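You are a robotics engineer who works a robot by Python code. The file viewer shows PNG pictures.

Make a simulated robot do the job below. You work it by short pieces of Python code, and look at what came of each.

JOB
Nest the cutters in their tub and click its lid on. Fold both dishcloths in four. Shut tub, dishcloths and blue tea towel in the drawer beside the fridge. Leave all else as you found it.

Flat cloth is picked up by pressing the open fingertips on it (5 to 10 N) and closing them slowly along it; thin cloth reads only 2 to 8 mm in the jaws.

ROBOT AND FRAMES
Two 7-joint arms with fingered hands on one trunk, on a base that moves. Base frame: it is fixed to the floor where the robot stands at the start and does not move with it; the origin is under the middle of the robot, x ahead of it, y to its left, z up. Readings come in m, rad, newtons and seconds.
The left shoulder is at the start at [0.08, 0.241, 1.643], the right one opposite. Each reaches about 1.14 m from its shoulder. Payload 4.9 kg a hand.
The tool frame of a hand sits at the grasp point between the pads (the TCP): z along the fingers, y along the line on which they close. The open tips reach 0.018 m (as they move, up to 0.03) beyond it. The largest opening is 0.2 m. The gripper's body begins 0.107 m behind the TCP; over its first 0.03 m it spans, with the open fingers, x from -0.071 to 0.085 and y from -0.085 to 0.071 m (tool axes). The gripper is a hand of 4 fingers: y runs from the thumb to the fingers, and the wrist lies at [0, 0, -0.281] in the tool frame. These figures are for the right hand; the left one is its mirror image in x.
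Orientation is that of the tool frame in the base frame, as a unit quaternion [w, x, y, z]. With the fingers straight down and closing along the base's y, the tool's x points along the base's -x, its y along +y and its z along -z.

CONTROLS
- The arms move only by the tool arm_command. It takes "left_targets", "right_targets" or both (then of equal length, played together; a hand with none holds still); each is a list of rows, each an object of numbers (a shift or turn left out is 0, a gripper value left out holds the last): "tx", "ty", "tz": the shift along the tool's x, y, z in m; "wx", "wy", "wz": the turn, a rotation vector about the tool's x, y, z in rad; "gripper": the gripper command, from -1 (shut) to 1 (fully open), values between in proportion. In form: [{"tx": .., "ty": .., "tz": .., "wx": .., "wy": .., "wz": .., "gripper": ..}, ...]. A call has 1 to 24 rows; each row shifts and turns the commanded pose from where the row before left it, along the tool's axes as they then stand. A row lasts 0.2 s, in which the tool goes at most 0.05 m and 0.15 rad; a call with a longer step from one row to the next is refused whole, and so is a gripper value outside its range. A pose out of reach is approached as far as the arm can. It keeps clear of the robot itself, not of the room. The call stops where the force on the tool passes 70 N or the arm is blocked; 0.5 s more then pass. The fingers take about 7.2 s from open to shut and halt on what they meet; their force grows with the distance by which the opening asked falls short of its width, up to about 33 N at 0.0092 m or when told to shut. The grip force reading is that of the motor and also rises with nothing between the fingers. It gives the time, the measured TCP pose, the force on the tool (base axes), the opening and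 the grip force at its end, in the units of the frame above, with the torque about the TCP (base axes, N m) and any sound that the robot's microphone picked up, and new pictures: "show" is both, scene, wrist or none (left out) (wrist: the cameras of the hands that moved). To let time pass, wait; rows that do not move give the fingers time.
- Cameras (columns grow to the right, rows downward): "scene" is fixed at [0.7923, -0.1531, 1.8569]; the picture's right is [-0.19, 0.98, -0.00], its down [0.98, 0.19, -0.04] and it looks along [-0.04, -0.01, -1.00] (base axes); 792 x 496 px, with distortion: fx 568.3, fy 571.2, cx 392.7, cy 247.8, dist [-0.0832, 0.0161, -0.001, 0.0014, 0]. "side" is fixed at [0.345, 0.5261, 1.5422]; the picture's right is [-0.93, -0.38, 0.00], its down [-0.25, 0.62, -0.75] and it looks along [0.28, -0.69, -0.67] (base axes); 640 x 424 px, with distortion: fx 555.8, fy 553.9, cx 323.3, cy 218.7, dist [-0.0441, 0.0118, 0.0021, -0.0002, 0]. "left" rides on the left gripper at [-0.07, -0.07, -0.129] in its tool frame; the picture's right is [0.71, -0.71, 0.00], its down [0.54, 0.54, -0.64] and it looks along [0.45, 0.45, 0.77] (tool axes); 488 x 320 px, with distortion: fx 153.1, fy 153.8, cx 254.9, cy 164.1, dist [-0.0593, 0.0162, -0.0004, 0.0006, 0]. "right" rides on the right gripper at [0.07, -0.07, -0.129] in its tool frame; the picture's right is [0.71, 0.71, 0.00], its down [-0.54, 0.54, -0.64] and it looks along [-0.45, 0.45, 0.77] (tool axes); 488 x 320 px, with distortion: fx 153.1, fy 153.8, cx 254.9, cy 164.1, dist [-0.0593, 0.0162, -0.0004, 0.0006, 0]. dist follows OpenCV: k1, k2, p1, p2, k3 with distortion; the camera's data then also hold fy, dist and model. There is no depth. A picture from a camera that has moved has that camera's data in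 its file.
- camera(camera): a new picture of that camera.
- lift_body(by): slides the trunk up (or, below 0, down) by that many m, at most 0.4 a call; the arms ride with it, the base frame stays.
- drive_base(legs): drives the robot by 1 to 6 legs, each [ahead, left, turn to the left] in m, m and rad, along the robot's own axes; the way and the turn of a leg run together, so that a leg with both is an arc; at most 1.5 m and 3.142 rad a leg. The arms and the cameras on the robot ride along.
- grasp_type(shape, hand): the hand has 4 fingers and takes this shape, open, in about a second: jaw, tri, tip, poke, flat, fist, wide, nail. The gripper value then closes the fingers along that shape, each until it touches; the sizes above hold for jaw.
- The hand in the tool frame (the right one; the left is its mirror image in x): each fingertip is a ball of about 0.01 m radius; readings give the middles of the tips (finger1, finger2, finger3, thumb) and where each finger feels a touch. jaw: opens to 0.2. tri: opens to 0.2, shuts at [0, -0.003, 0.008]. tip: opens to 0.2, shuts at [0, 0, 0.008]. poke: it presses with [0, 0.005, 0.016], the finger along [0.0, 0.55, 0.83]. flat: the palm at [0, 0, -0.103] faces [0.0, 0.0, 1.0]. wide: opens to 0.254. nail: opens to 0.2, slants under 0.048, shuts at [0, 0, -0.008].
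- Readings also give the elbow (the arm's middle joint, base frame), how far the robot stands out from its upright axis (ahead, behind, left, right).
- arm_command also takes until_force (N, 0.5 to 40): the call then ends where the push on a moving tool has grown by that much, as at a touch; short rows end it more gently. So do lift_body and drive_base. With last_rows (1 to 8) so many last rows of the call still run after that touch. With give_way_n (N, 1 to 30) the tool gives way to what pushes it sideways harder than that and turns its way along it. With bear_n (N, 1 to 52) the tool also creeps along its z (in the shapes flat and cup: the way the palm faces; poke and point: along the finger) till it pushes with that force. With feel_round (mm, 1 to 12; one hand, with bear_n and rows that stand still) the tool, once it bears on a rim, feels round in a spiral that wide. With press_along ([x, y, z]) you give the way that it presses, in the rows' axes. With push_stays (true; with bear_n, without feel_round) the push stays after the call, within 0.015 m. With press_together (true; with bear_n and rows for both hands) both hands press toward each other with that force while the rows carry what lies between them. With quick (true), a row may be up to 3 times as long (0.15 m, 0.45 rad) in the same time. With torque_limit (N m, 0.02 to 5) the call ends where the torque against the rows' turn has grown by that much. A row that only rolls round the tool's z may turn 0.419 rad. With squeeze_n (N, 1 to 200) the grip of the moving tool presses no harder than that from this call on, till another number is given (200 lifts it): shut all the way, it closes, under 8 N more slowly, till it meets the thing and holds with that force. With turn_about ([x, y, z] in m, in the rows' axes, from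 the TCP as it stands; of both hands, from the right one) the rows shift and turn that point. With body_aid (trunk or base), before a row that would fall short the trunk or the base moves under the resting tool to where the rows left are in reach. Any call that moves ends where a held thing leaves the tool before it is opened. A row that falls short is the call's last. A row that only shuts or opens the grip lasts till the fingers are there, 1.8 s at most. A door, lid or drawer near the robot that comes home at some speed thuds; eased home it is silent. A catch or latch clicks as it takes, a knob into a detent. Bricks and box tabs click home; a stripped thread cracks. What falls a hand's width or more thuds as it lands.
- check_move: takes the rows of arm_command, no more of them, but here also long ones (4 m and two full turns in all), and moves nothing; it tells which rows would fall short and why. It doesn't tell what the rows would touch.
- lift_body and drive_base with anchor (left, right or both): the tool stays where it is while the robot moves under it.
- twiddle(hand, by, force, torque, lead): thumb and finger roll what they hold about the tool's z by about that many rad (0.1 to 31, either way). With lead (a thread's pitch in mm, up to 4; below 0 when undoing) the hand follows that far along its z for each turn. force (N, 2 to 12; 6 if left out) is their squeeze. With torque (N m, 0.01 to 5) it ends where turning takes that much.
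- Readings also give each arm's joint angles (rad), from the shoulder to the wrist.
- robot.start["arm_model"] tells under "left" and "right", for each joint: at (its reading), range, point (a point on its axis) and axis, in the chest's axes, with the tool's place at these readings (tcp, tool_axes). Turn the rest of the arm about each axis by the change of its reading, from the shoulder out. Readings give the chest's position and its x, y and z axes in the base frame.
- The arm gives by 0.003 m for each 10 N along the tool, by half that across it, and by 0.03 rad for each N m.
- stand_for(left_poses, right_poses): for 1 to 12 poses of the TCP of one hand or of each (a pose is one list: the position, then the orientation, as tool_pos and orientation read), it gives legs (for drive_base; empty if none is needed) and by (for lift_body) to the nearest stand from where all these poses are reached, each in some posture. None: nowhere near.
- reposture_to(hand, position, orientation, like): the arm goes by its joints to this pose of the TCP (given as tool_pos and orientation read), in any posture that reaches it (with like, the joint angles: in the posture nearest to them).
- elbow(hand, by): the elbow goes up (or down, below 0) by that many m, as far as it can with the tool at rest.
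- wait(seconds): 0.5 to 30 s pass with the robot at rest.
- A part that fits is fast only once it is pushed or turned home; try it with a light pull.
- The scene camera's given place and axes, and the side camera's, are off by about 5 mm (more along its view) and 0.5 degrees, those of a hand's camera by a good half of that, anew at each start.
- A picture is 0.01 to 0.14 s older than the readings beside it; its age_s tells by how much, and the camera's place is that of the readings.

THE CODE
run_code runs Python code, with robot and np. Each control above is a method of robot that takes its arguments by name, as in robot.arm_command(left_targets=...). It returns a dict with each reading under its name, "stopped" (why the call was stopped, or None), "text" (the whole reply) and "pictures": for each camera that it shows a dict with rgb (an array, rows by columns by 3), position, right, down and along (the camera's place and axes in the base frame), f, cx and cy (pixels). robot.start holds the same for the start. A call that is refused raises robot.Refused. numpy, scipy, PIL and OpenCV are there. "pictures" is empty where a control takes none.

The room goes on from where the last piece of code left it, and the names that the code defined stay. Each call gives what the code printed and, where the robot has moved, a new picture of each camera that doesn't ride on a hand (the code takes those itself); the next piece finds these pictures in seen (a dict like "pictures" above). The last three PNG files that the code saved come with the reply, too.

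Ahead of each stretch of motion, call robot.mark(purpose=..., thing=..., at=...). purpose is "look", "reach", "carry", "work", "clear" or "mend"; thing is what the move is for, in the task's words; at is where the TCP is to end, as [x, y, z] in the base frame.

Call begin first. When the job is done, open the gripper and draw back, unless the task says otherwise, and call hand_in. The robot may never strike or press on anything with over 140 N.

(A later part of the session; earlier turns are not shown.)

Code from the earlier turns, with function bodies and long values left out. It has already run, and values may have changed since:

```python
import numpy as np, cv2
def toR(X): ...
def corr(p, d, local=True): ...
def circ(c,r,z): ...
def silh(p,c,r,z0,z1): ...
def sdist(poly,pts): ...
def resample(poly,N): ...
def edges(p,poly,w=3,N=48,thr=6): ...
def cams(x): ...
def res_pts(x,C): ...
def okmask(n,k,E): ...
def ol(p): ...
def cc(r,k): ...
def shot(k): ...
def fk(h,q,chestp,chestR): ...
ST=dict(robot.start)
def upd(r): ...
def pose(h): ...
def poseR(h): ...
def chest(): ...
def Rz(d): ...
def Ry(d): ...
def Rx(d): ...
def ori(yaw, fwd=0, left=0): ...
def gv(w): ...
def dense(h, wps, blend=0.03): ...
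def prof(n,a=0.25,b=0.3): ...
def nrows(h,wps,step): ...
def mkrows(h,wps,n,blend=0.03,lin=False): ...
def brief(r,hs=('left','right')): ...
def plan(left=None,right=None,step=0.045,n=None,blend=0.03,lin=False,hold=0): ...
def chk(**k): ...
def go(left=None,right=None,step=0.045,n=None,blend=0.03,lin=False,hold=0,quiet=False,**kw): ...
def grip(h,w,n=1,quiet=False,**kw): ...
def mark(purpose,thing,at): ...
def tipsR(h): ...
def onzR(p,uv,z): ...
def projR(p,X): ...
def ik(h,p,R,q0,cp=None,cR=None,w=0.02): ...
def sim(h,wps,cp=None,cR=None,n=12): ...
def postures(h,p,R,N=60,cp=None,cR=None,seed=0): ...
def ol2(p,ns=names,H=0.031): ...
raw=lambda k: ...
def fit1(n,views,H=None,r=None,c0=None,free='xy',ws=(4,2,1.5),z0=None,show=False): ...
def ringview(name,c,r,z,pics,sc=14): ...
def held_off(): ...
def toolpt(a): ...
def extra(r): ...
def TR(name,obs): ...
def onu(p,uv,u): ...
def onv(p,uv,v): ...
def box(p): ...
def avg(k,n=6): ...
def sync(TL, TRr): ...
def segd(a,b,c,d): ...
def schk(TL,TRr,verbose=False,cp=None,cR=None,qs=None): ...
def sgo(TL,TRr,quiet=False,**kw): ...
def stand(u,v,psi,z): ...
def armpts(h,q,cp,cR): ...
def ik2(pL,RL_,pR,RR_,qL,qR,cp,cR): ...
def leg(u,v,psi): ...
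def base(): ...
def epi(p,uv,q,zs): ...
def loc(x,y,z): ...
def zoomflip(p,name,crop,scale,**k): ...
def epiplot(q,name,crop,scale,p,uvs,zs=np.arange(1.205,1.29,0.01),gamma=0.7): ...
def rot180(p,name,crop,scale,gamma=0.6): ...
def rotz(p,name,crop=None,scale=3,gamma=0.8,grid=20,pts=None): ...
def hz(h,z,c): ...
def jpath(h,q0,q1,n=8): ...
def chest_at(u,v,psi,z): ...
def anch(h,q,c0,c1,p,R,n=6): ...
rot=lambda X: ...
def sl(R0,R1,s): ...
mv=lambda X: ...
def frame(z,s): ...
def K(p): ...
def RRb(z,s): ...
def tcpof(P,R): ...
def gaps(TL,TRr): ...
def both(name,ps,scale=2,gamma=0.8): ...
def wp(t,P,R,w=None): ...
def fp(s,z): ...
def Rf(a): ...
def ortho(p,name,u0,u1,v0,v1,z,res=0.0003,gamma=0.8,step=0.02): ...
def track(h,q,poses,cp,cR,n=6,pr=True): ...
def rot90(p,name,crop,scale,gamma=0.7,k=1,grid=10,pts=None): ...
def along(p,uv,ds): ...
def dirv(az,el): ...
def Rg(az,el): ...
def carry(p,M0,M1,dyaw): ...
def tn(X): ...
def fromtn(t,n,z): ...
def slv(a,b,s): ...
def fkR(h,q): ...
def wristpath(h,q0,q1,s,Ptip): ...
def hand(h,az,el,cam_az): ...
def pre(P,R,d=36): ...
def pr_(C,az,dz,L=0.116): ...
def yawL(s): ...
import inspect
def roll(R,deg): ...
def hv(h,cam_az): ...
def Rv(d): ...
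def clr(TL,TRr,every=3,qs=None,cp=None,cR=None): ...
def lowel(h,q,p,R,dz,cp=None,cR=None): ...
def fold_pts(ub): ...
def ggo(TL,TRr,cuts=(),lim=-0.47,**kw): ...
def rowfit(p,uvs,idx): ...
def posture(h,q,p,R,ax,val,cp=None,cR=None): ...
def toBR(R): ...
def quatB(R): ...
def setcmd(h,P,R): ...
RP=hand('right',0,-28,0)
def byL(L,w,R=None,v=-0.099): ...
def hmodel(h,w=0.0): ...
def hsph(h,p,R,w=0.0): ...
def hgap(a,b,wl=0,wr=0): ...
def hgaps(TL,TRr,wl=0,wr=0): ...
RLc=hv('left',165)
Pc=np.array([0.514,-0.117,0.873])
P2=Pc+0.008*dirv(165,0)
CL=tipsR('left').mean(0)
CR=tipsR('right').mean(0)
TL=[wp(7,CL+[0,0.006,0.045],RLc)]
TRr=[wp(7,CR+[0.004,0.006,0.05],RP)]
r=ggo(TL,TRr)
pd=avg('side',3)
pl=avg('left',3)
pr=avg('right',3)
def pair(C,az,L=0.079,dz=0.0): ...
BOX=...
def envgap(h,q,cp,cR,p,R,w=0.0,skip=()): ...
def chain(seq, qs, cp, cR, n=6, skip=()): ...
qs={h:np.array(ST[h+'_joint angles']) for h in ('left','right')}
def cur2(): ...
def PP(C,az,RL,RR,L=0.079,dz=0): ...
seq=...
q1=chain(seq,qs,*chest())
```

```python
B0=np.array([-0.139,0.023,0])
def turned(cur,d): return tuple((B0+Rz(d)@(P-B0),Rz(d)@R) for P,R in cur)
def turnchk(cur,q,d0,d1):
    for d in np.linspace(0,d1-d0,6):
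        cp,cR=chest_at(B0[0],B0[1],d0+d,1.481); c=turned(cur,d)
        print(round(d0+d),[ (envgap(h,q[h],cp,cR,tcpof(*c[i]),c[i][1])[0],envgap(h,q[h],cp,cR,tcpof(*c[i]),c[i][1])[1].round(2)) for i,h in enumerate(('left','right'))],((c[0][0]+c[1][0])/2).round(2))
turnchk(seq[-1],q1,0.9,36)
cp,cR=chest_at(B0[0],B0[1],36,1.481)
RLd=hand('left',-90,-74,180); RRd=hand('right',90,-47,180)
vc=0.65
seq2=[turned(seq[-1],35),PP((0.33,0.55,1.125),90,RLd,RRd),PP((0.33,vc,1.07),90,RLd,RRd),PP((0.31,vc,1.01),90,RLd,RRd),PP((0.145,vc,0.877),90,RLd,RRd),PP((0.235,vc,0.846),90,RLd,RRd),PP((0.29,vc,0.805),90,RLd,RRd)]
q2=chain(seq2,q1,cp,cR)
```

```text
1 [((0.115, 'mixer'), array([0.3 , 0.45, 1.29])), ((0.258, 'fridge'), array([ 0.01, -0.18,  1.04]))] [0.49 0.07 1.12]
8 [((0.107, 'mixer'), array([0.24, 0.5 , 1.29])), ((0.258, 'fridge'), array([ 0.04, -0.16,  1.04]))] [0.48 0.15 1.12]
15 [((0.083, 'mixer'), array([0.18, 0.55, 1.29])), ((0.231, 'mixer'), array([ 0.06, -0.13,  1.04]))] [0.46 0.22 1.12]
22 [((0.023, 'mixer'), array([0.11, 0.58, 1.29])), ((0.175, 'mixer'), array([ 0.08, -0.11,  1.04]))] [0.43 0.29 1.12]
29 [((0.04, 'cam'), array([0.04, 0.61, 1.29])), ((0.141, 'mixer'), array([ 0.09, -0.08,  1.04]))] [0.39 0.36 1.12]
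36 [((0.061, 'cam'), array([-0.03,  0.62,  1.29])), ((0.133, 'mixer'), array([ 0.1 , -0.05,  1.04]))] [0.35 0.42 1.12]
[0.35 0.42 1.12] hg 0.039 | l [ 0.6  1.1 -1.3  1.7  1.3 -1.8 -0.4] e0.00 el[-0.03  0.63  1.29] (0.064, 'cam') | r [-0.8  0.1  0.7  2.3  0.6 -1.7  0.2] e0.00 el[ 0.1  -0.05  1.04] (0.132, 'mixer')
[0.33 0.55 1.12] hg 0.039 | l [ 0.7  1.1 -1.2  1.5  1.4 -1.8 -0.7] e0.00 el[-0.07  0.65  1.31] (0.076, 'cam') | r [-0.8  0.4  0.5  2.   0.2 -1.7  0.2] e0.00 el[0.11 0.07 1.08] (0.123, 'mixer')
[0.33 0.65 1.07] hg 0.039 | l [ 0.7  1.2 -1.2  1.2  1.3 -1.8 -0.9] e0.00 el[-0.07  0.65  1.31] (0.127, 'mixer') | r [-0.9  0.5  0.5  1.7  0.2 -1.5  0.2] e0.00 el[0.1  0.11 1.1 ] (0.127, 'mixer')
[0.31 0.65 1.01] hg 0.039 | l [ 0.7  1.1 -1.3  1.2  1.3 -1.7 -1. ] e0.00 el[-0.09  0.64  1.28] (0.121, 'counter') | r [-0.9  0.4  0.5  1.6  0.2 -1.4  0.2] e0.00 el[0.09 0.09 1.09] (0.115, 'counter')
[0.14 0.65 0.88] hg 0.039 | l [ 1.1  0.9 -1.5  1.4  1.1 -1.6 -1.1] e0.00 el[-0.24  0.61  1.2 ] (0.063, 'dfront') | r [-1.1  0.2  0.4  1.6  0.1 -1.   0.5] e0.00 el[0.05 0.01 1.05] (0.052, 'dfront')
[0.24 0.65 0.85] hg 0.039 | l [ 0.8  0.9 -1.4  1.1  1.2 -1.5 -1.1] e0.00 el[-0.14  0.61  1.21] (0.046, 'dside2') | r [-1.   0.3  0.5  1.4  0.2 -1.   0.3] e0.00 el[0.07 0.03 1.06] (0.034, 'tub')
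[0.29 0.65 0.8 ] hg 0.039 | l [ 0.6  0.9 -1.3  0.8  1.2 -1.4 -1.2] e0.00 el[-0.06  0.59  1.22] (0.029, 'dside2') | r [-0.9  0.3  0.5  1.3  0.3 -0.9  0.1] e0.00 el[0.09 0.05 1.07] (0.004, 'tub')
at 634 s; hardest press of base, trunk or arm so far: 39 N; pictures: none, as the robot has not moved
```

```python
def toT(seq,ts):
    return [wp(t,*c[0]) for t,c in zip(ts,seq)],[wp(t,*c[1]) for t,c in zip(ts,seq)]
seq=[cur2(),PP((0.483,-0.055,0.97),8,Rv(-4)@hv('left',174),hand('right',14,-28,45)),
     PP((0.48,0.0,1.05),30,hand('left',-150,-85,165),hand('right',30,-31,105)),
     PP((0.445,0.055,1.118),55,hand('left',-125,-85,145),hand('right',55,-36,145))]
q1=chain(seq,qs,*chest()); turnchk(seq[-1],q1,0.9,36)
TL,TRr=toT(seq[1:],(10,21,32)); print(gaps(TL,TRr)); print(hgaps(TL,TRr)); schk(TL,TRr)
```

```text
[ 0.47 -0.1   0.91] hg 0.013 | l [ 0.1  1.  -1.4  1.3  1.  -1.5  0.1] e0.00 el[0.31 0.26 1.24] (0.047, 'fridge') | r [ 0.1 -0.5 -0.3  2.1 -0.5 -0.6  2.8] e0.00 el[-0.23 -0.18  1.07] (0.038, 'fridge')
[ 0.48 -0.06  0.97] hg 0.015 | l [ 0.2  1.  -1.4  1.4  1.  -1.7  0.2] e0.00 el[0.32 0.3  1.25] (0.058, 'fridge') | r [-0.5 -0.4  0.1  2.2 -0.2 -0.7  1.7] e0.00 el[-0.18 -0.29  1.06] (0.047, 'fridge')
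[0.48 0.   1.05] hg 0.024 | l [ 0.4  1.1 -1.3  1.6  1.1 -1.8  0.1] e0.00 el[0.32 0.38 1.27] (0.122, 'fridge') | r [-0.8 -0.3  0.5  2.4  0.2 -1.   0.9] e0.00 el[-0.12 -0.32  1.05] (0.108, 'fridge')
[0.44 0.05 1.12] hg 0.021 | l [ 0.6  1.1 -1.3  1.9  1.2 -1.9 -0.2] e0.00 el[0.29 0.46 1.29] (0.129, 'mixer') | r [-0.9 -0.1  0.8  2.4  0.7 -1.6  0.3] e0.00 el[-0.03 -0.23  1.03] (0.191, 'fridge')
1 [((0.135, 'mixer'), array([0.29, 0.45, 1.29])), ((0.252, 'fridge'), array([-0.04, -0.23,  1.03]))] [0.44 0.05 1.12]
8 [((0.134, 'cam'), array([0.24, 0.5 , 1.29])), ((0.252, 'fridge'), array([-0.01, -0.22,  1.03]))] [0.44 0.13 1.12]
15 [((0.11, 'cam'), array([0.18, 0.54, 1.29])), ((0.253, 'fridge'), array([ 0.02, -0.2 ,  1.03]))] [0.42 0.2  1.12]
22 [((0.08, 'mixer'), array([0.11, 0.58, 1.29])), ((0.22, 'mixer'), array([ 0.05, -0.18,  1.03]))] [0.39 0.26 1.12]
29 [((0.058, 'cam'), array([0.04, 0.61, 1.29])), ((0.189, 'mixer'), array([ 0.07, -0.16,  1.03]))] [0.36 0.33 1.12]
36 [((0.079, 'cam'), array([-0.03,  0.62,  1.29])), ((0.176, 'mixer'), array([ 0.09, -0.13,  1.03]))] [0.32 0.38 1.12]
[0.078, 0.078, 0.078, 0.078, 0.078, 0.078, 0.078, 0.079, 0.079, 0.079, 0.079, 0.079, 0.079, 0.079, 0.078, 0.078, 0.078, 0.078, 0.079, 0.079, 0.079, 0.079, 0.079, 0.079, 0.078, 0.078, 0.078, 0.078, 0.079, 0.079, 0.079, 0.079]
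[0.013, 0.013, 0.016, 0.02, 0.026, 0.029, 0.03, 0.03, 0.031, 0.031, 0.03, 0.03, 0.029, 0.028, 0.027, 0.026, 0.026, 0.025, 0.025, 0.024, 0.024, 0.024, 0.023, 0.023, 0.023, 0.024, 0.026, 0.029, 0.031, 0.033, 0.035, 0.035]
left 32 max step 0.013 0.044
right 32 max step 0.01 0.143
min hand gap 0.136
['every row is in reach']
at 634 s; hardest press of base, trunk or arm so far: 39 N; pictures: scene, side
```

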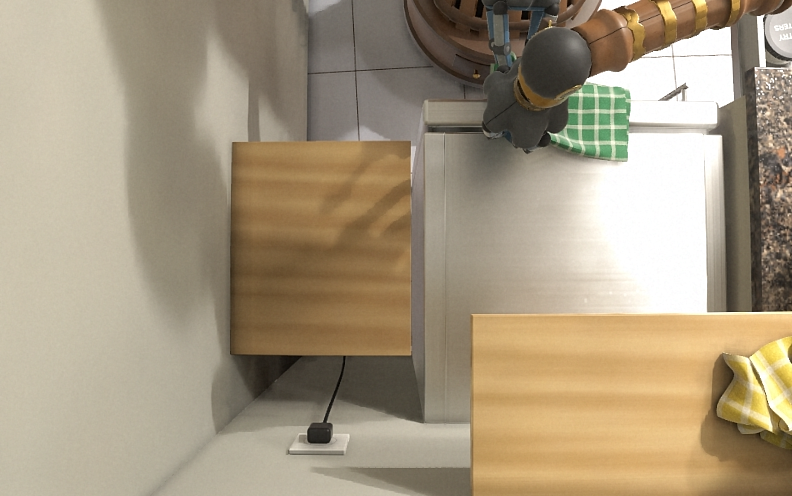

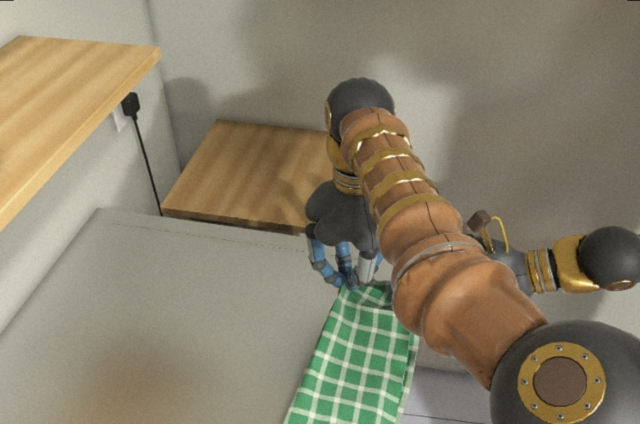

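```python
mark('carry','green dishcloth',(0.445,0.055,1.125))
r=ggo(TL,TRr,cuts=(21,))
r=upd(robot.wait(seconds=0.5))
print(ST['left_joint angles'],ST['right_joint angles'])
ps=avg('scene',2); pd=avg('side',2); pl=avg('left',2); pr=avg('right',2)
rot90(pl,'a.png',(100,0,440,220),3,gamma=0.7,k=0,grid=20)
rot90(pr,'b.png',(100,0,440,220),3,gamma=0.7,k=0,grid=20)
rot90(ps,'c.png',(520,0,720,130),5,gamma=0.7,k=0,grid=20)
```

```text
t=641.6 stopped: None {}
  left pos [0.4671 0.0872 1.1289] F [-0.3 -5.3 -2.2] w 0.0 gf 22.0 elb [0.304 0.474 1.327] {}
  right pos [0.4178 0.0192 1.1252] F [2.4 4.5 0.6] w 0.0 gf 22.4 elb [-0.033 -0.232  1.033] {}
[0.586, 1.206, -1.435, 1.894, 1.337, -1.756, -0.147] [-0.89, -0.07, 0.75, 2.4, 0.656, -1.562, 0.276]
at 643 s; hardest press of base, trunk or arm so far: 39 N; pictures: scene, side, a.png, b.png, c.png
```

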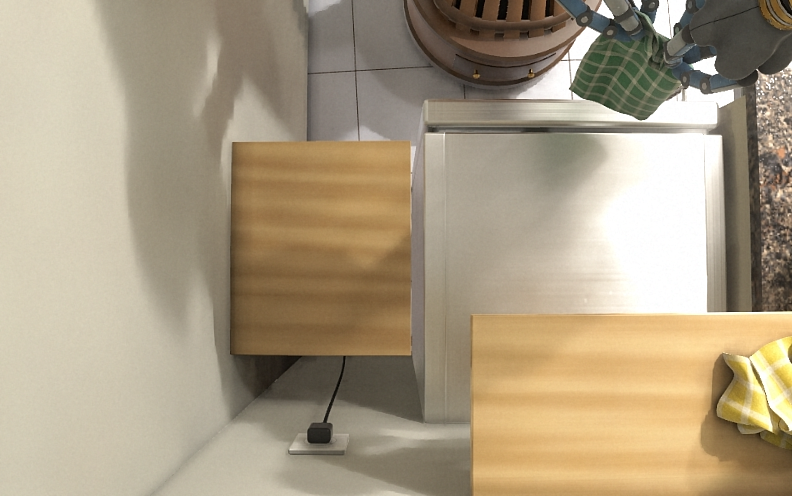

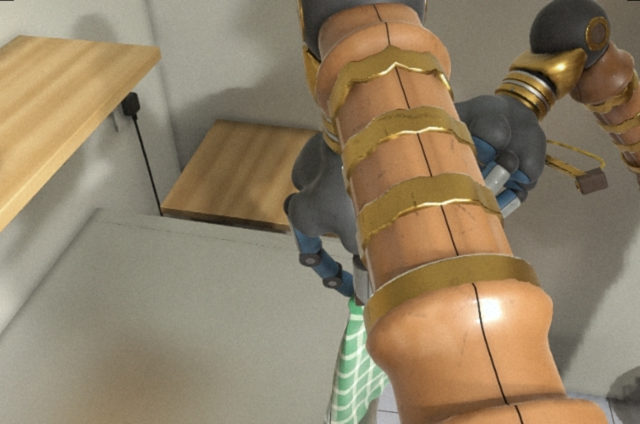

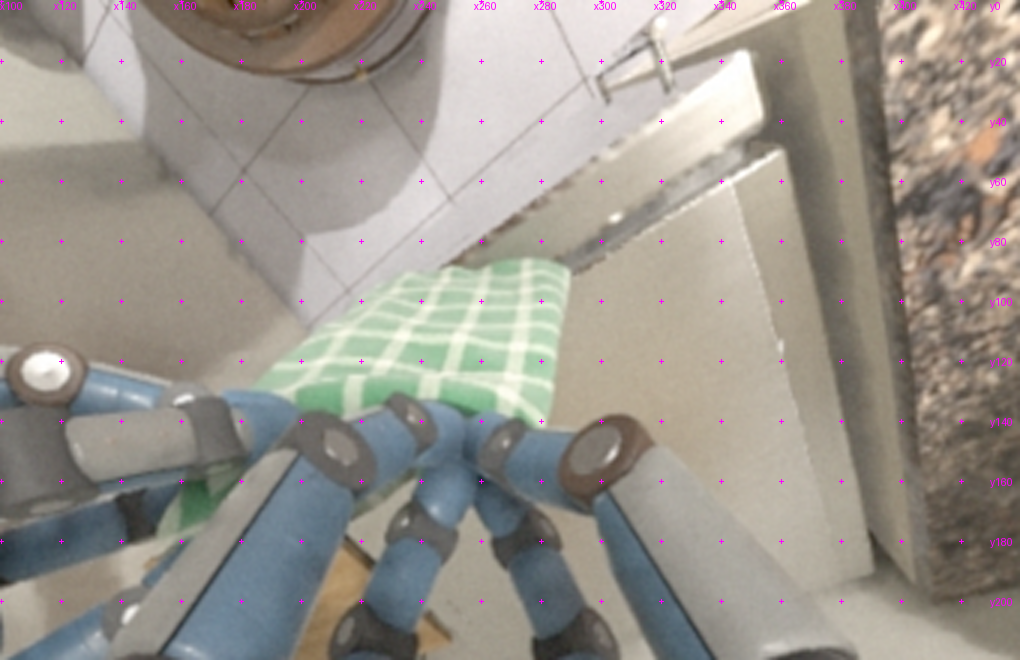

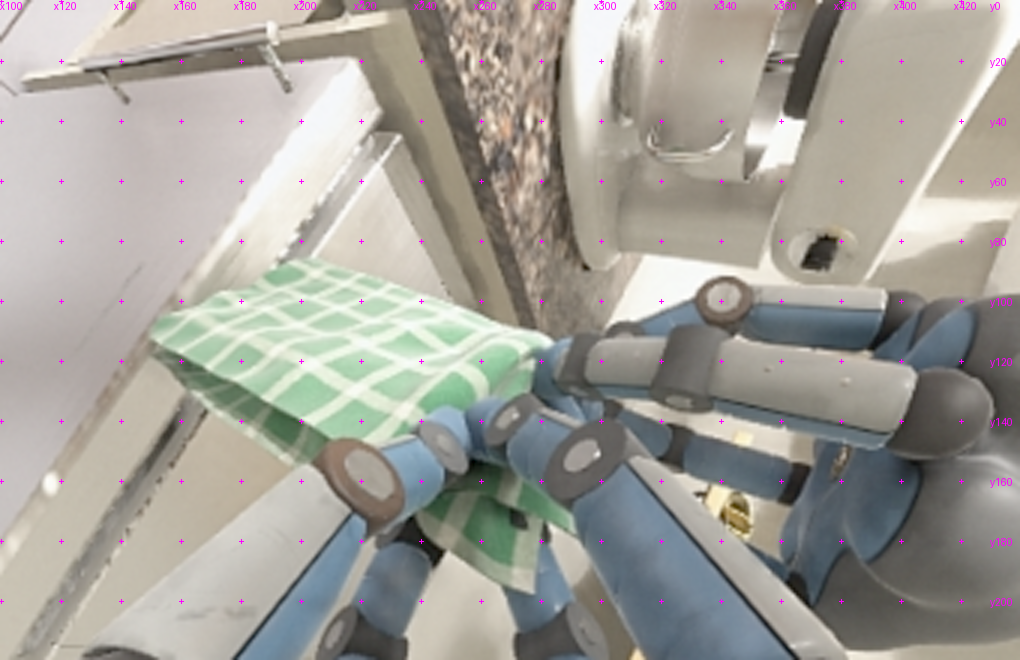

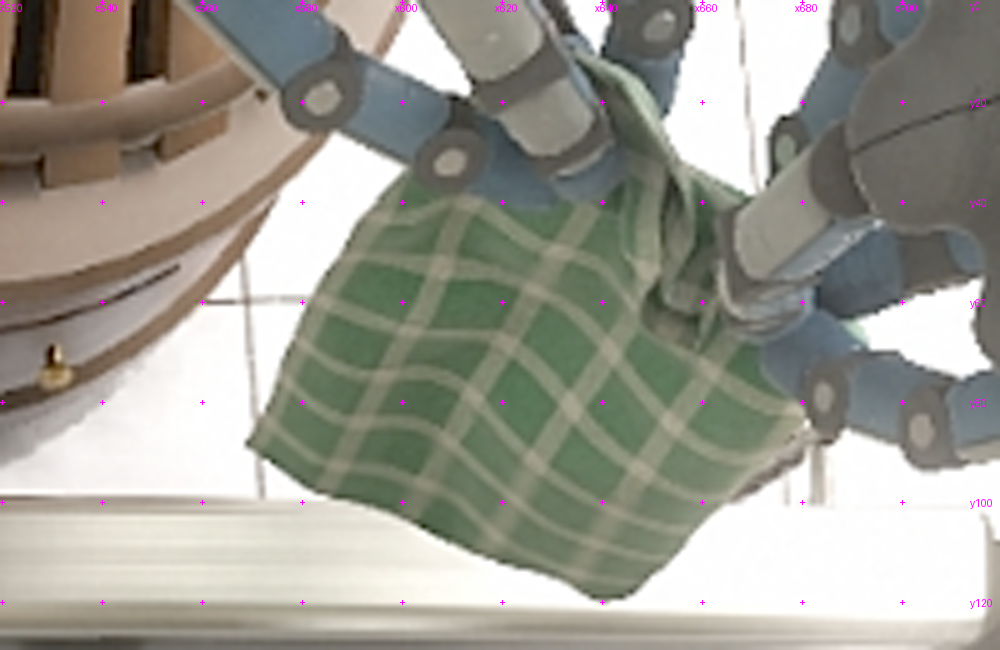

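```python
Bo=TR('open corner',[(ps,(569,88.5)),(pr,(150,113))])
Bc=TR('crease corner',[(ps,(641,119)),(pr,(203,86)),(pl,(288,88))])
CL=tipsR('left').mean(0); CR=tipsR('right').mean(0); print(CL,CR,np.linalg.norm(CL-CR),(Bo+Bc)/2-(CL+CR)/2,np.degrees(np.arctan2(*(Bc-Bo)[1::-1])),np.linalg.norm(Bc-Bo))
q1={h:np.array(ST[h+'_joint angles']) for h in ('left','right')}
turnchk(cur2(),q1,0.9,36); print(leg(-0.139,0.023,36))
```

```text
open corner [0.431  0.0158 0.8666] [array([2.2, 0.5]), array([-1.8,  1.1])]
crease corner [0.4861 0.1364 0.8779] [array([ 0.2, -0.5]), array([-0.2,  1.3]), array([ 0.7, -0.9])]
[0.468  0.0861 1.1193] [0.4249 0.0259 1.1185] 0.07406012947392233 [ 0.0121  0.0201 -0.2467] 65.46048681619014 0.13310388627765857
1 [((0.123, 'cam'), array([0.3 , 0.47, 1.33])), ((0.252, 'fridge'), array([-0.04, -0.23,  1.03]))] [0.44 0.06 1.12]
8 [((0.112, 'cam'), array([0.24, 0.52, 1.33])), ((0.252, 'fridge'), array([-0.01, -0.22,  1.03]))] [0.44 0.13 1.12]
15 [((0.099, 'cam'), array([0.18, 0.57, 1.33])), ((0.253, 'fridge'), array([ 0.02, -0.2 ,  1.03]))] [0.42 0.2  1.12]
22 [((0.08, 'mixer'), array([0.11, 0.6 , 1.33])), ((0.218, 'mixer'), array([ 0.05, -0.18,  1.03]))] [0.39 0.26 1.12]
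29 [((0.058, 'cam'), array([0.04, 0.63, 1.33])), ((0.187, 'mixer'), array([ 0.07, -0.15,  1.03]))] [0.36 0.33 1.12]
36 [((0.079, 'cam'), array([-0.04,  0.64,  1.33])), ((0.175, 'mixer'), array([ 0.09, -0.13,  1.03]))] [0.32 0.39 1.12]
[-5.992245788296848e-05, -0.00043983935115642466, 0.6113185307179587]
at 643 s; hardest press of base, trunk or arm so far: 39 N; pictures: none, as the robot has not moved
```

```python
c=cur2(); d=(c[0][0]-c[1][0]); d/=np.linalg.norm(d)
r=ggo([wp(2,c[0][0]-0.003*d+[0,0,0.008],c[0][1])],[wp(2,c[1][0]+0.002*d+[0,0,0.008],c[1][1])])
mark('carry','green dishcloth',(0.32,0.39,1.13))
r=upd(robot.drive_base(legs=[[0,0,0.611]])); brief(r); print(base())
pd=avg('side',2); pl=avg('left',2); pr=avg('right',2)
rot90(pl,'a.png',(0,0,488,320),2.3,gamma=0.7,k=0,grid=20)
rot90(pr,'b.png',(0,0,488,320),2.3,gamma=0.7,k=0,grid=20)
```

```text
t=643.4 stopped: None {}
  left pos [0.4659 0.0859 1.1371] F [-0.4 -2.3 -1.4] w 0.0 gf 22.0 elb [0.311 0.48  1.354] {}
  right pos [0.4185 0.0193 1.133 ] F [-0.1  2.8  1.5] w 0.0 gf 22.2 elb [-0.027 -0.225  1.034] {}
t=645.7 stopped: None {}
  left pos [0.3255 0.4177 1.1367] F [ 0.9 -1.4 -0.4] w 0.0 gf 22.1 elb [-0.024  0.654  1.353] {}
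  right pos [0.3242 0.3362 1.1325] F [0.  1.2 1.6] w 0.0 gf 22.4 elb [ 0.094 -0.118  1.034] {}
(array([-0.1339,  0.0243]), np.float64(35.580679077624126), 1.4816)
at 649 s; hardest press of base, trunk or arm so far: 39 N; pictures: scene, side, a.png, b.png
```

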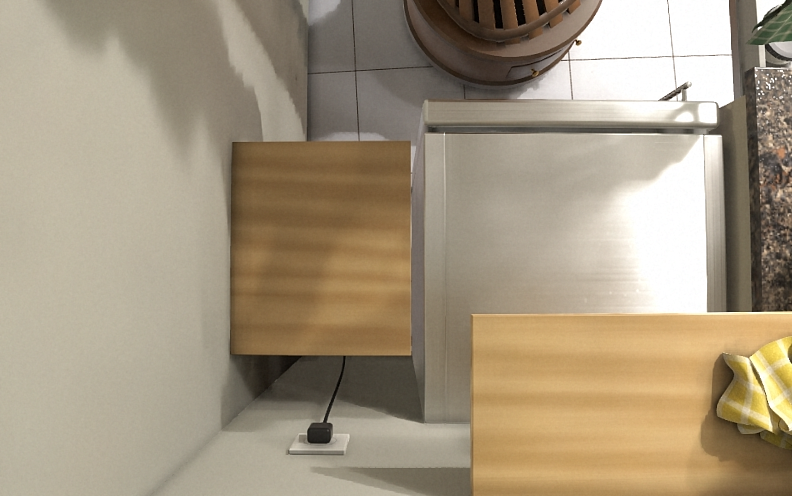

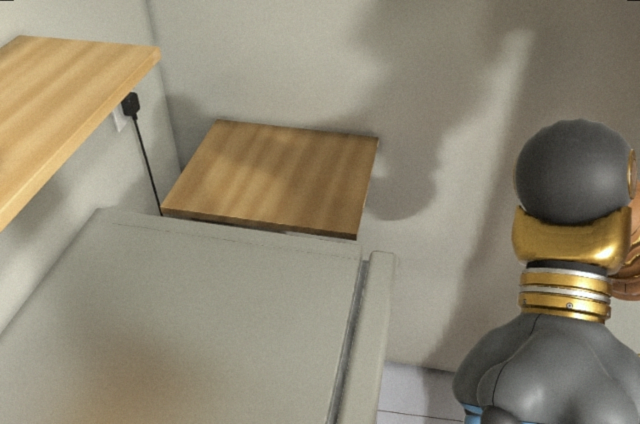

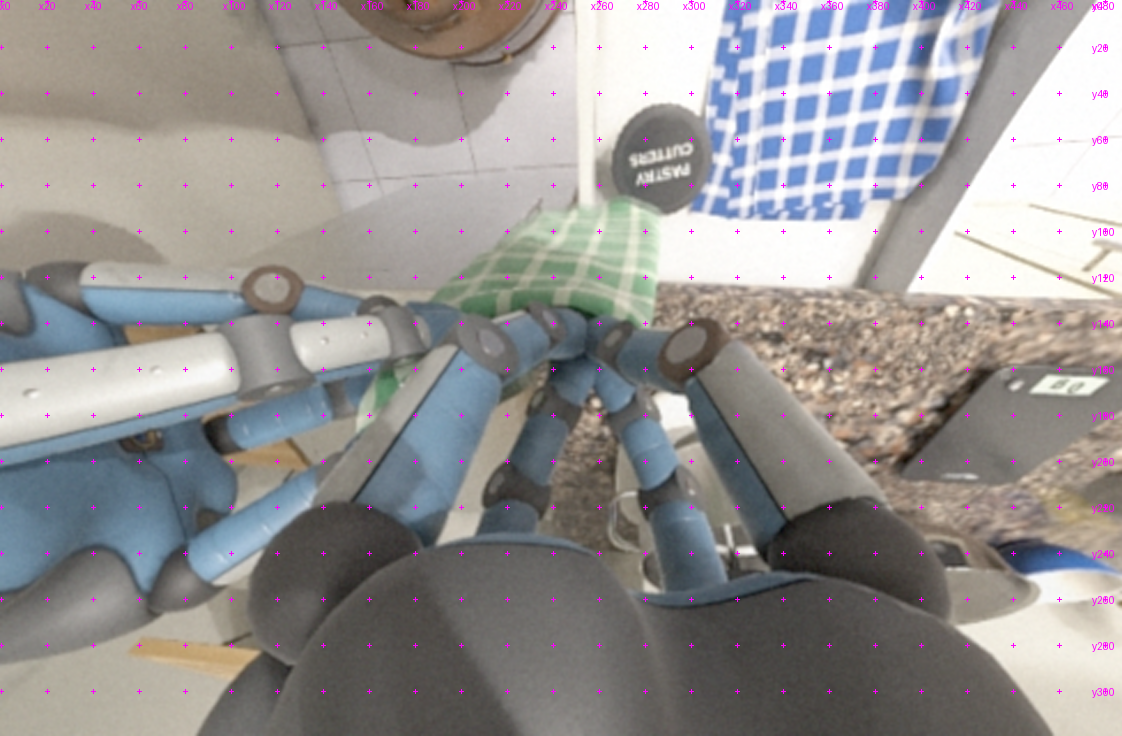

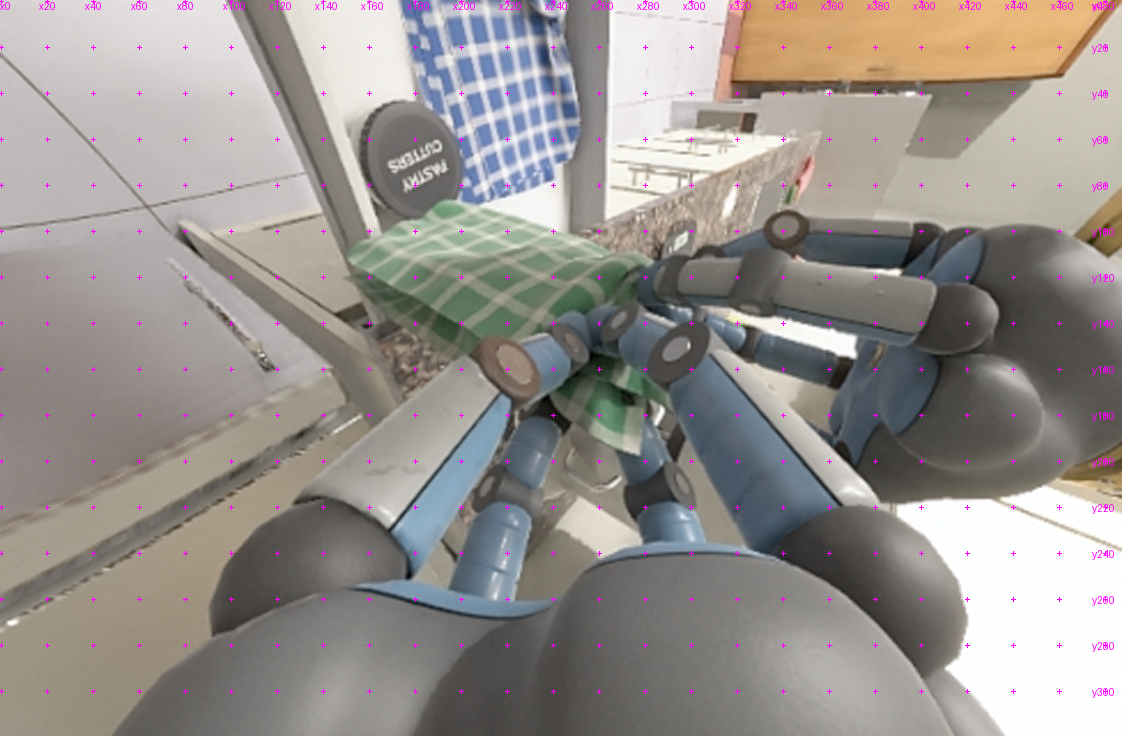

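```python
for nm,uv,z in [('counter edge',(300,124),0.905),('counter edge2',(440,129),0.905),('towel back l',(300,92),0.77),('towel back r',(372,95),0.77),('towel far',(408,70),0.775),('tub c',(287,68),0.82),('tub r',(308,68),0.82),('far wall floor',(386,88),0.768),('near wall',(257,60),0.845)]:
    print(nm,onzR(pl,uv,z).round(3))
qs={h:np.array(ST[h+'_joint angles']) for h in ('left','right')}
def HL(f,az=90,el=-76): return Rv(f)@Rz(az-90)@hand('left',-90,el,180)
def HR(f,az=90,el=-48): return Rv(f)@Rz(az-90)@hand('right',90,el,180)
Ls=0.075; ub=0.19; z0=0.774
seq=[cur2(),PP((0.23,0.55,1.115),84,HL(0,84,-80),HR(0,84,-42),Ls),PP((ub-0.005,0.62,1.05),82,HL(0,82),HR(0,82),Ls),PP((ub+0.025,0.622,1.005),83,HL(4,83),HR(4,83),Ls),PP((ub+0.10,0.632,0.945),87,HL(12,87),HR(12,87),Ls),PP((ub+0.172,0.643,0.885),90,HL(18),HR(18),Ls),
  PP((ub+0.15,0.643,z0+0.093),90,HL(20),HR(20),Ls),PP((ub+0.104,0.643,z0+0.073),90,HL(23),HR(23),Ls),PP((ub+0.04,0.643,z0+0.04),90,HL(25),HR(25),Ls)]
q2=chain(seq,qs,*chest())
for h,c in zip(('left','right'),seq[-1]):
    P,rr=hsph(h,tcpof(*c),c[1],0.03); i=np.argsort(P[:,2]-rr)[:3]; print(h,np.c_[P[i],P[i,2]-rr[i]].round(3),'cam',P[-3].round(3))
```

```text
counter edge [0.393 0.505 0.905]
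counter edge2 [0.39  0.837 0.905]
towel back l [0.352 0.516 0.77 ]
towel back r [0.353 0.728 0.77 ]
towel far [0.287 0.789 0.775]
tub c [0.284 0.466 0.82 ]
tub r [0.283 0.518 0.82 ]
far wall floor [0.333 0.76  0.768]
near wall [0.266 0.393 0.845]
[0.32 0.38 1.13] hg 0.028 | l [ 0.6  1.3 -1.5  1.9  1.4 -1.7 -0.1] e0.00 el[-0.02  0.66  1.35] (0.07, 'cam') | r [-0.9 -0.   0.8  2.4  0.7 -1.6  0.3] e0.00 el[ 0.09 -0.11  1.03] (0.173, 'mixer')
[0.23 0.55 1.12] hg 0.029 | l [ 0.9  1.3 -1.5  1.8  1.5 -1.7 -0.6] e0.00 el[-0.17  0.7   1.35] (0.082, 'cam') | r [-1.1  0.2  0.5  2.2  0.1 -1.5  0.5] e0.00 el[0.06 0.   1.05] (0.175, 'mixer')
[0.18 0.62 1.05] hg 0.032 | l [ 1.   1.2 -1.5  1.7  1.4 -1.7 -0.9] e0.00 el[-0.21  0.69  1.32] (0.211, 'dfront') | r [-1.2  0.3  0.5  1.9 -0.  -1.5  0.6] e0.00 el[0.04 0.04 1.06] (0.196, 'dfront')
[0.22 0.62 1.  ] hg 0.032 | l [ 1.   1.1 -1.6  1.6  1.4 -1.6 -0.9] e0.00 el[-0.2   0.68  1.29] (0.184, 'dside2') | r [-1.1  0.3  0.5  1.8 -0.  -1.3  0.6] e0.00 el[0.05 0.03 1.06] (0.173, 'dfront')
[0.29 0.63 0.94] hg 0.032 | l [ 0.9  1.  -1.5  1.4  1.3 -1.4 -1. ] e0.00 el[-0.17  0.66  1.26] (0.096, 'counter') | r [-1.   0.3  0.5  1.7 -0.  -1.1  0.3] e0.00 el[0.07 0.03 1.06] (0.089, 'counter')
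[0.36 0.64 0.88] hg 0.032 | l [ 0.8  1.  -1.5  1.2  1.3 -1.2 -1.1] e0.00 el[-0.12  0.63  1.24] (0.012, 'counter') | r [-0.9  0.3  0.5  1.5  0.  -1.   0.1] e0.00 el[0.09 0.05 1.07] (-0.004, 'counter')
[0.34 0.64 0.87] hg 0.032 | l [ 0.9  0.9 -1.5  1.2  1.3 -1.2 -1.1] e0.00 el[-0.14  0.63  1.22] (0.015, 'counter') | r [-1.   0.3  0.5  1.4 -0.  -0.9  0.1] e0.00 el[0.08 0.04 1.06] (-0.001, 'counter')
[0.29 0.64 0.85] hg 0.032 | l [ 1.   0.9 -1.6  1.3  1.3 -1.1 -1.2] e0.00 el[-0.2   0.62  1.19] (0.036, 'counter') | r [-1.1  0.2  0.5  1.4 -0.2 -0.8  0.3] e0.00 el[0.07 0.02 1.06] (0.021, 'tub')
[0.23 0.64 0.81] hg 0.032 | l [ 1.2  0.8 -1.7  1.4  1.2 -1.1 -1.3] e0.00 el[-0.26  0.59  1.17] (0.019, 'dfront') | r [-1.2  0.2  0.4  1.4 -0.3 -0.8  0.5] e0.00 el[0.05 0.01 1.05] (0.013, 'tub')
left [[0.216 0.698 0.803 0.792]
 [0.212 0.663 0.81  0.799]
 [0.198 0.714 0.812 0.8  ]] cam [0.083 0.714 0.895]
right [[0.206 0.571 0.796 0.784]
 [0.219 0.592 0.796 0.785]
 [0.197 0.555 0.8   0.788]] cam [0.096 0.512 0.866]
at 649 s; hardest press of base, trunk or arm so far: 39 N; pictures: none, as the robot has not moved
```

```python
BOX['counter']=((0.391,0.33,0.0),(1.0,1.6,0.905)); BOX['dside2']=((0.02,0.765,0.7),(0.4,0.80,0.845))
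ub=0.178
seq=[cur2(),PP((0.235,0.54,1.115),84,HL(0,84,-80),HR(0,84,-42),Ls),PP((ub-0.005,0.615,1.05),82,HL(0,82),HR(0,82),Ls),PP((ub+0.025,0.617,1.005),83,HL(5,83),HR(5,83),Ls),PP((ub+0.10,0.627,0.943),87,HL(16,87),HR(16,87),Ls),PP((ub+0.165,0.638,0.885),90,HL(26),HR(26,el=-52),Ls)]
q2=chain(seq,qs,*chest())
TL,TRr=toT(seq[1:5],(10,18,23,31)); print(gaps(TL,TRr)); print(min(hgaps(TL,TRr))); schk(TL,TRr)
mark('carry','green dishcloth',(ub+0.10,0.627,0.95))
r=ggo(TL,TRr,cuts=(18,))
pl=avg('left',3); pr=avg('right',3)
rot90(pl,'a.png',(100,0,440,220),3.3,gamma=0.9,k=0,grid=20)
rot90(pr,'b.png',(100,0,440,220),3.3,gamma=0.9,k=0,grid=20)
```

```text
[0.32 0.38 1.13] hg 0.028 | l [ 0.6  1.3 -1.5  1.9  1.4 -1.7 -0.1] e0.00 el[-0.02  0.66  1.35] (0.07, 'cam') | r [-0.9 -0.   0.8  2.4  0.7 -1.6  0.3] e0.00 el[ 0.09 -0.11  1.03] (0.173, 'mixer')
[0.24 0.54 1.12] hg 0.029 | l [ 0.9  1.3 -1.5  1.8  1.5 -1.7 -0.6] e0.00 el[-0.16  0.7   1.35] (0.081, 'cam') | r [-1.1  0.2  0.5  2.2  0.1 -1.5  0.5] e0.00 el[ 0.07 -0.    1.05] (0.175, 'mixer')
[0.17 0.62 1.05] hg 0.032 | l [ 1.1  1.2 -1.6  1.7  1.4 -1.7 -0.9] e0.00 el[-0.23  0.69  1.32] (0.204, 'dfront') | r [-1.2  0.3  0.5  1.9 -0.  -1.5  0.7] e0.00 el[0.04 0.04 1.06] (0.191, 'dfront')
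[0.2  0.62 1.  ] hg 0.032 | l [ 1.1  1.1 -1.6  1.7  1.4 -1.6 -0.9] e0.00 el[-0.22  0.68  1.29] (0.177, 'dside2') | r [-1.2  0.2  0.5  1.9 -0.1 -1.3  0.6] e0.00 el[0.05 0.02 1.06] (0.164, 'dfront')
[0.28 0.63 0.94] hg 0.032 | l [ 1.   1.  -1.6  1.5  1.3 -1.3 -1. ] e0.00 el[-0.2   0.65  1.24] (0.099, 'counter') | r [-1.1  0.2  0.5  1.7 -0.1 -1.1  0.4] e0.00 el[0.06 0.02 1.05] (0.093, 'counter')
[0.34 0.64 0.88] hg 0.029 | l [ 0.9  0.9 -1.5  1.3  1.3 -1.1 -1.2] e0.00 el[-0.17  0.62  1.21] (0.025, 'counter') | r [-1.   0.3  0.5  1.5 -0.2 -1.   0.2] e0.00 el[0.07 0.04 1.06] (0.013, 'counter')
[0.072, 0.072, 0.072, 0.073, 0.073, 0.074, 0.074, 0.075, 0.075, 0.075, 0.075, 0.075, 0.075, 0.075, 0.075, 0.075, 0.075, 0.075, 0.075, 0.075, 0.075, 0.075, 0.075, 0.075, 0.075, 0.075, 0.075, 0.075, 0.075, 0.075, 0.075]
0.029
left 31 max step 0.025 0.034
right 31 max step 0.025 0.034
min hand gap 0.129
['every row is in reach']
t=656.6 stopped: None {}
  left pos [0.2778 0.6659 0.9526] F [-0.3 -2.5 -0.5] w 0.0 gf 22.4 elb [-0.201  0.649  1.243] {}
  right pos [0.2736 0.5834 0.9515] F [-2.2  2.6  2.2] w 0.0 gf 21.6 elb [0.069 0.012 1.054] {}
at 657 s; hardest press of base, trunk or arm so far: 39 N; pictures: scene, side, a.png, b.png
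```

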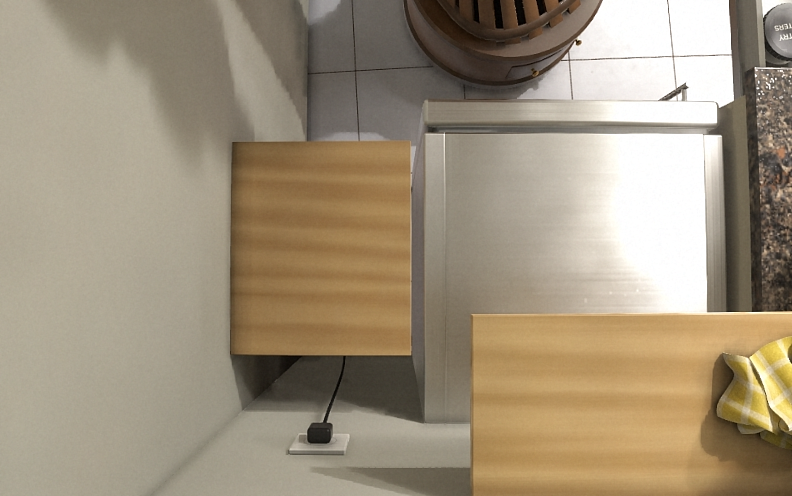

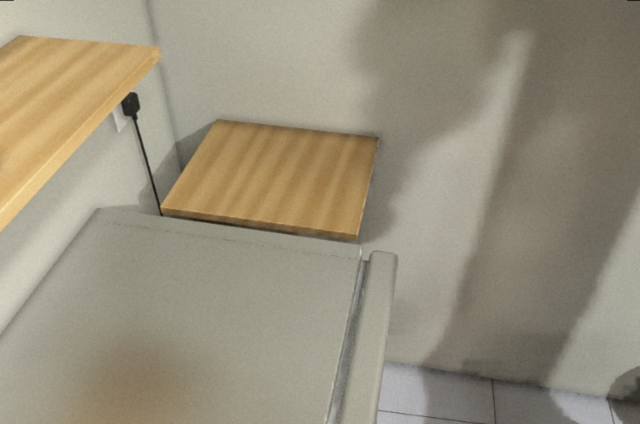

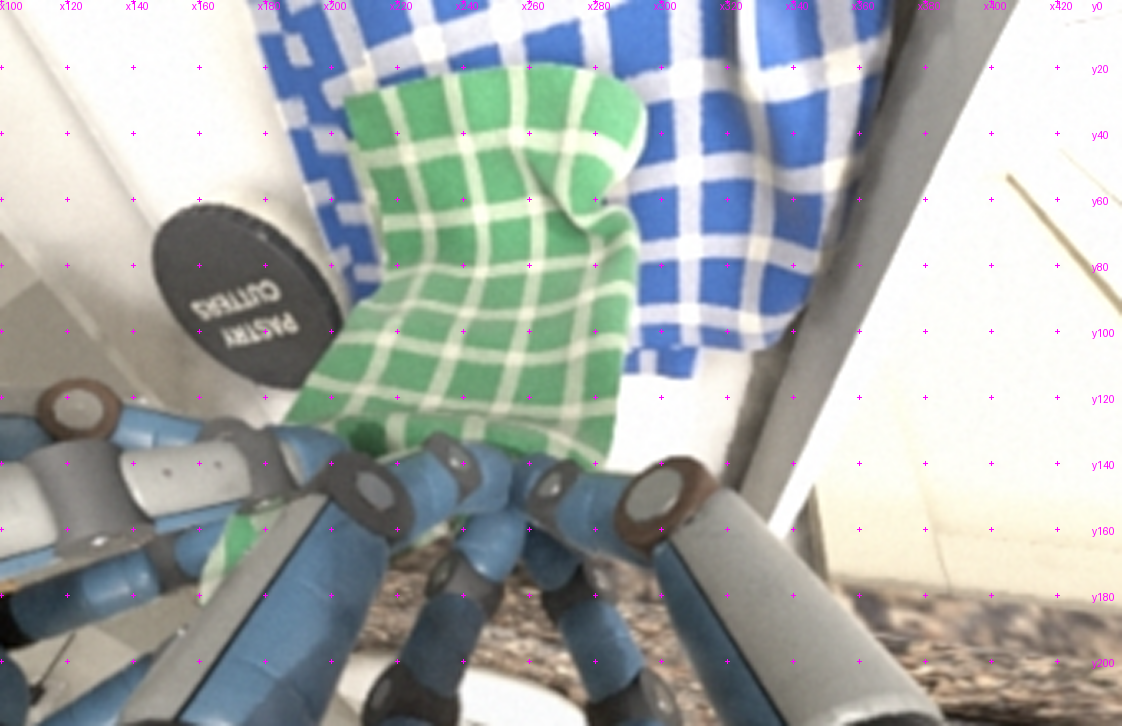

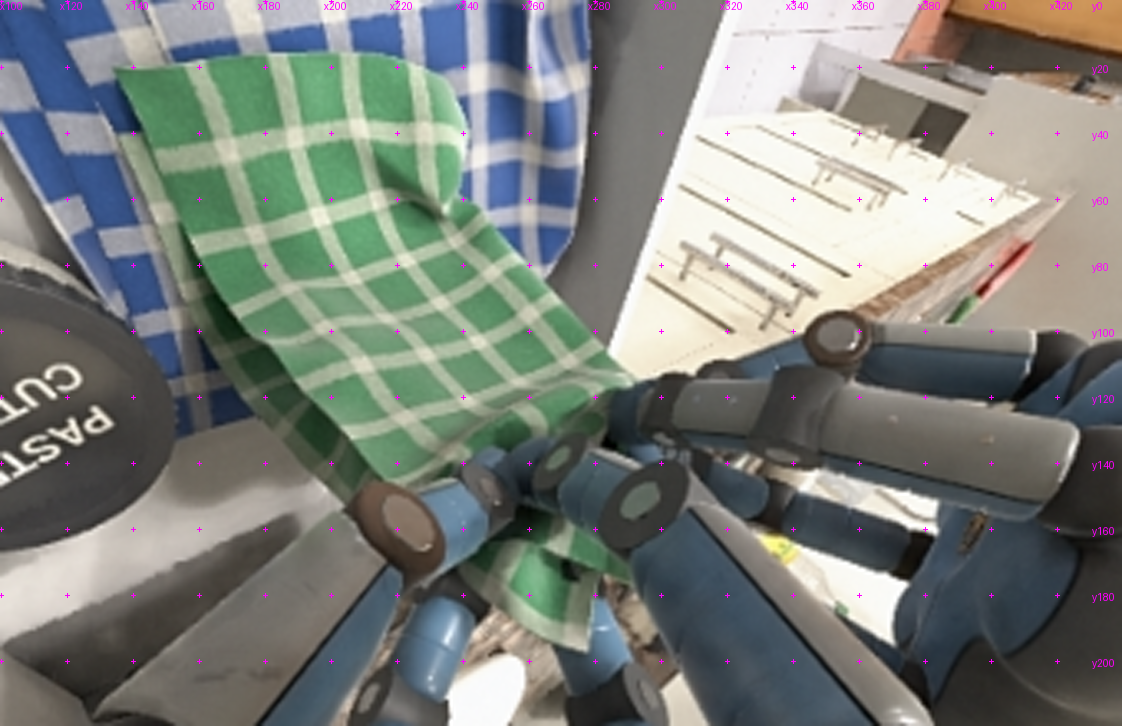

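```python
TR('open corner top',[(pl,(204,29)),(pr,(135,20))])
for nm,a,b in [('k9 end',(217,26.5),(159,19)),('k8 end',(235,22),(184,16.5)),('k7 end',(256,19.5),(205,16)),('k6 end',(277,20.5),(223,19)),('k9,1',(222.5,45),(166,45)),('k6,1',(275,41),(227,39)),('k9,2',(227,64),(177.5,68)),('k9,3',(229,83),(187,87.5)),('k7,3',(262,80),(221,77)),('k9,4',(225,93),(200,99))]:
    TR(nm,[(pl,a),(pr,b)])
print(onzR(pr,(135,41),0.775))
```

```text
open corner top [0.2045 0.5535 0.7762] [array([-0.2, -1.2]), array([0.7, 1.9])]
k9 end [0.2028 0.577  0.7791] [array([-0.2, -1.1]), array([0.4, 1.6])]
k8 end [0.2002 0.6059 0.7798] [array([-0.1, -0.9]), array([0.2, 1.1])]
k7 end [0.2004 0.6355 0.7768] [array([-0., -1.]), array([0.1, 1.1])]
k6 end [0.2037 0.664  0.7754] [array([ 0. , -1.1]), array([0.1, 1. ])]
k9,1 [0.2271 0.578  0.7775] [array([-0.1, -0.6]), array([0.2, 0.7])]
k6,1 [0.2235 0.6628 0.7876] [array([ 0. , -0.8]), array([0.1, 0.8])]
k9,2 [0.2512 0.5827 0.7873] [array([-0. , -0.6]), array([0.2, 0.7])]
k9,3 [0.2739 0.5853 0.8019] [array([-0. , -1.6]), array([0.6, 1.8])]
k7,3 [0.2703 0.6431 0.8011] [array([ 0.1, -1.4]), array([0.3, 1.4])]
k9,4 [0.2755 0.5884 0.8323] [array([ 0., -1.]), array([0.3, 1.2])]
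[0.2208 0.5463 0.775 ]
at 657 s; hardest press of base, trunk or arm so far: 39 N; pictures: none, as the robot has not moved
```

```python
def tubgap(h,c,w=0.0):
    P,rr=hsph(h,tcpof(*c),c[1],w); dr=np.maximum(np.hypot(P[:,0]-0.285,P[:,1]-0.466)-0.054,0); dz=np.maximum(P[:,2]-0.822,0); return round(float((np.hypot(dr,dz)-rr).min()),3)
qs={h:np.array(ST[h+'_joint angles']) for h in ('left','right')}
vc=0.619; Ls=0.074
seq=[cur2(),PP((0.345,0.624,0.885),90,HL(28),HR(28,el=-56),Ls),PP((0.335,0.622,0.863),90,HL(29),HR(29,el=-58),Ls),PP((0.305,vc,0.846),90,HL(29),HR(29,el=-60),Ls),PP((0.275,vc,0.828),90,HL(28,el=-72),HR(28,el=-62),Ls),PP((0.255,vc,0.818),90,HL(27,el=-72),HR(27,el=-62),Ls)]
q2=chain(seq,qs,*chest(),skip=('tub',)); print([tubgap('right',c[1]) for c in seq],tubgap('right',seq[-1][1],0.03))
for h,c in zip(('left','right'),seq[-1]):
    P,rr=hsph(h,tcpof(*c),c[1],0.03); i=np.argsort(P[:,2]-rr)[:2]; print(h,np.c_[P[i],P[i,2]-rr[i]].round(3),'cam',P[-3].round(3))
TL,TRr=toT(seq[1:],(9,12,16,20,23)); print(gaps(TL,TRr)); print(min(hgaps(TL,TRr))); schk(TL,TRr)
```

```text
[0.28 0.63 0.94] hg 0.029 | l [ 1.   1.  -1.6  1.5  1.3 -1.3 -1. ] e0.00 el[-0.2   0.65  1.24] (0.098, 'counter') | r [-1.1  0.2  0.5  1.7 -0.1 -1.1  0.4] e0.00 el[0.07 0.02 1.05] (0.093, 'counter')
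[0.34 0.62 0.88] hg 0.023 | l [ 1.   0.9 -1.5  1.4  1.3 -1.1 -1.2] e0.00 el[-0.18  0.62  1.2 ] (0.024, 'counter') | r [-1.   0.3  0.4  1.5 -0.3 -1.   0.3] e0.00 el[0.07 0.04 1.06] (0.016, 'counter')
[0.34 0.62 0.86] hg 0.021 | l [ 1.   0.8 -1.5  1.4  1.2 -1.1 -1.2] e0.00 el[-0.19  0.61  1.18] (0.025, 'counter') | r [-1.   0.3  0.4  1.5 -0.3 -1.   0.3] e0.00 el[0.07 0.04 1.06] (0.016, 'counter')
[0.3  0.62 0.85] hg 0.019 | l [ 1.1  0.8 -1.6  1.4  1.2 -1.1 -1.2] e0.00 el[-0.22  0.6   1.17] (0.037, 'counter') | r [-1.1  0.3  0.4  1.4 -0.4 -1.   0.4] e0.00 el[0.06 0.04 1.06] (0.028, 'counter')
[0.28 0.62 0.83] hg 0.019 | l [ 1.1  0.8 -1.6  1.4  1.3 -1.1 -1.3] e0.00 el[-0.23  0.59  1.17] (0.04, 'dside2') | r [-1.1  0.3  0.4  1.4 -0.4 -1.1  0.5] e0.00 el[0.05 0.04 1.06] (0.059, 'counter')
[0.26 0.62 0.82] hg 0.021 | l [ 1.2  0.8 -1.6  1.4  1.3 -1.1 -1.3] e0.00 el[-0.24  0.59  1.16] (0.036, 'dside2') | r [-1.1  0.3  0.4  1.4 -0.4 -1.1  0.5] e0.00 el[0.05 0.04 1.06] (0.042, 'dfront')
[0.114, 0.053, 0.032, 0.018, 0.017, 0.021] 0.016
left [[0.242 0.673 0.805 0.794]
 [0.225 0.69  0.812 0.8  ]] cam [0.106 0.699 0.892]
right [[0.243 0.566 0.803 0.792]
 [0.227 0.547 0.807 0.795]] cam [0.111 0.516 0.883]
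[0.073, 0.073, 0.073, 0.073, 0.073, 0.073, 0.074, 0.074, 0.074, 0.074, 0.074, 0.074, 0.074, 0.074, 0.074, 0.074, 0.074, 0.074, 0.074, 0.074, 0.074, 0.074, 0.074]
0.019
left 23 max step 0.013 0.035
right 23 max step 0.014 0.038
min hand gap 0.119
['every row is in reach']
at 657 s; hardest press of base, trunk or arm so far: 39 N; pictures: scene, side
```

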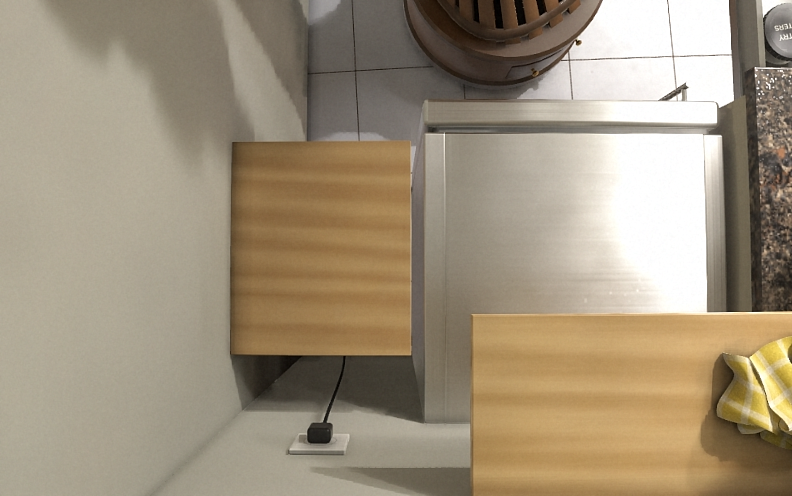

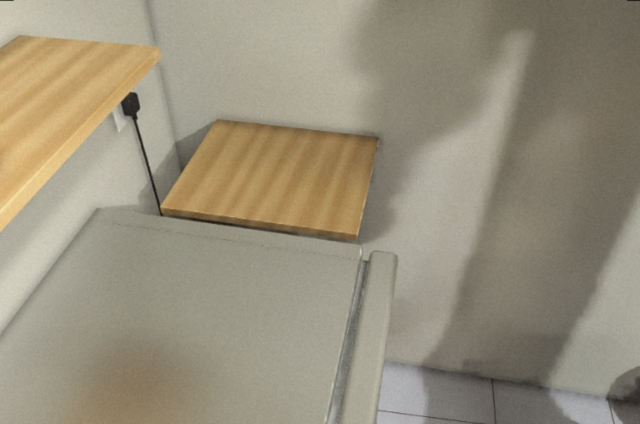

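```python
mark('work','green dishcloth',(0.25,vc,0.828))
r=ggo(TL,TRr)
pl=avg('left',4); pr=avg('right',4); ps=avg('scene',3)
rot90(pl,'a.png',(130,30,380,230),4.5,gamma=0.9,k=0,grid=20)
rot90(pr,'b.png',(130,30,380,230),4.5,gamma=0.9,k=0,grid=20)
```

```text
t=661.8 stopped: None {}
  left pos [0.2511 0.6593 0.827 ] F [ 1.8 -3.5 -0.6] w 0.0 gf 21.6 elb [-0.243  0.585  1.165] {}
  right pos [0.2497 0.5782 0.8263] F [-0.8  4.8  1.8] w 0.0 gf 22.2 elb [0.052 0.035 1.063] {}
at 662 s; hardest press of base, trunk or arm so far: 39 N; pictures: scene, side, a.png, b.png
```

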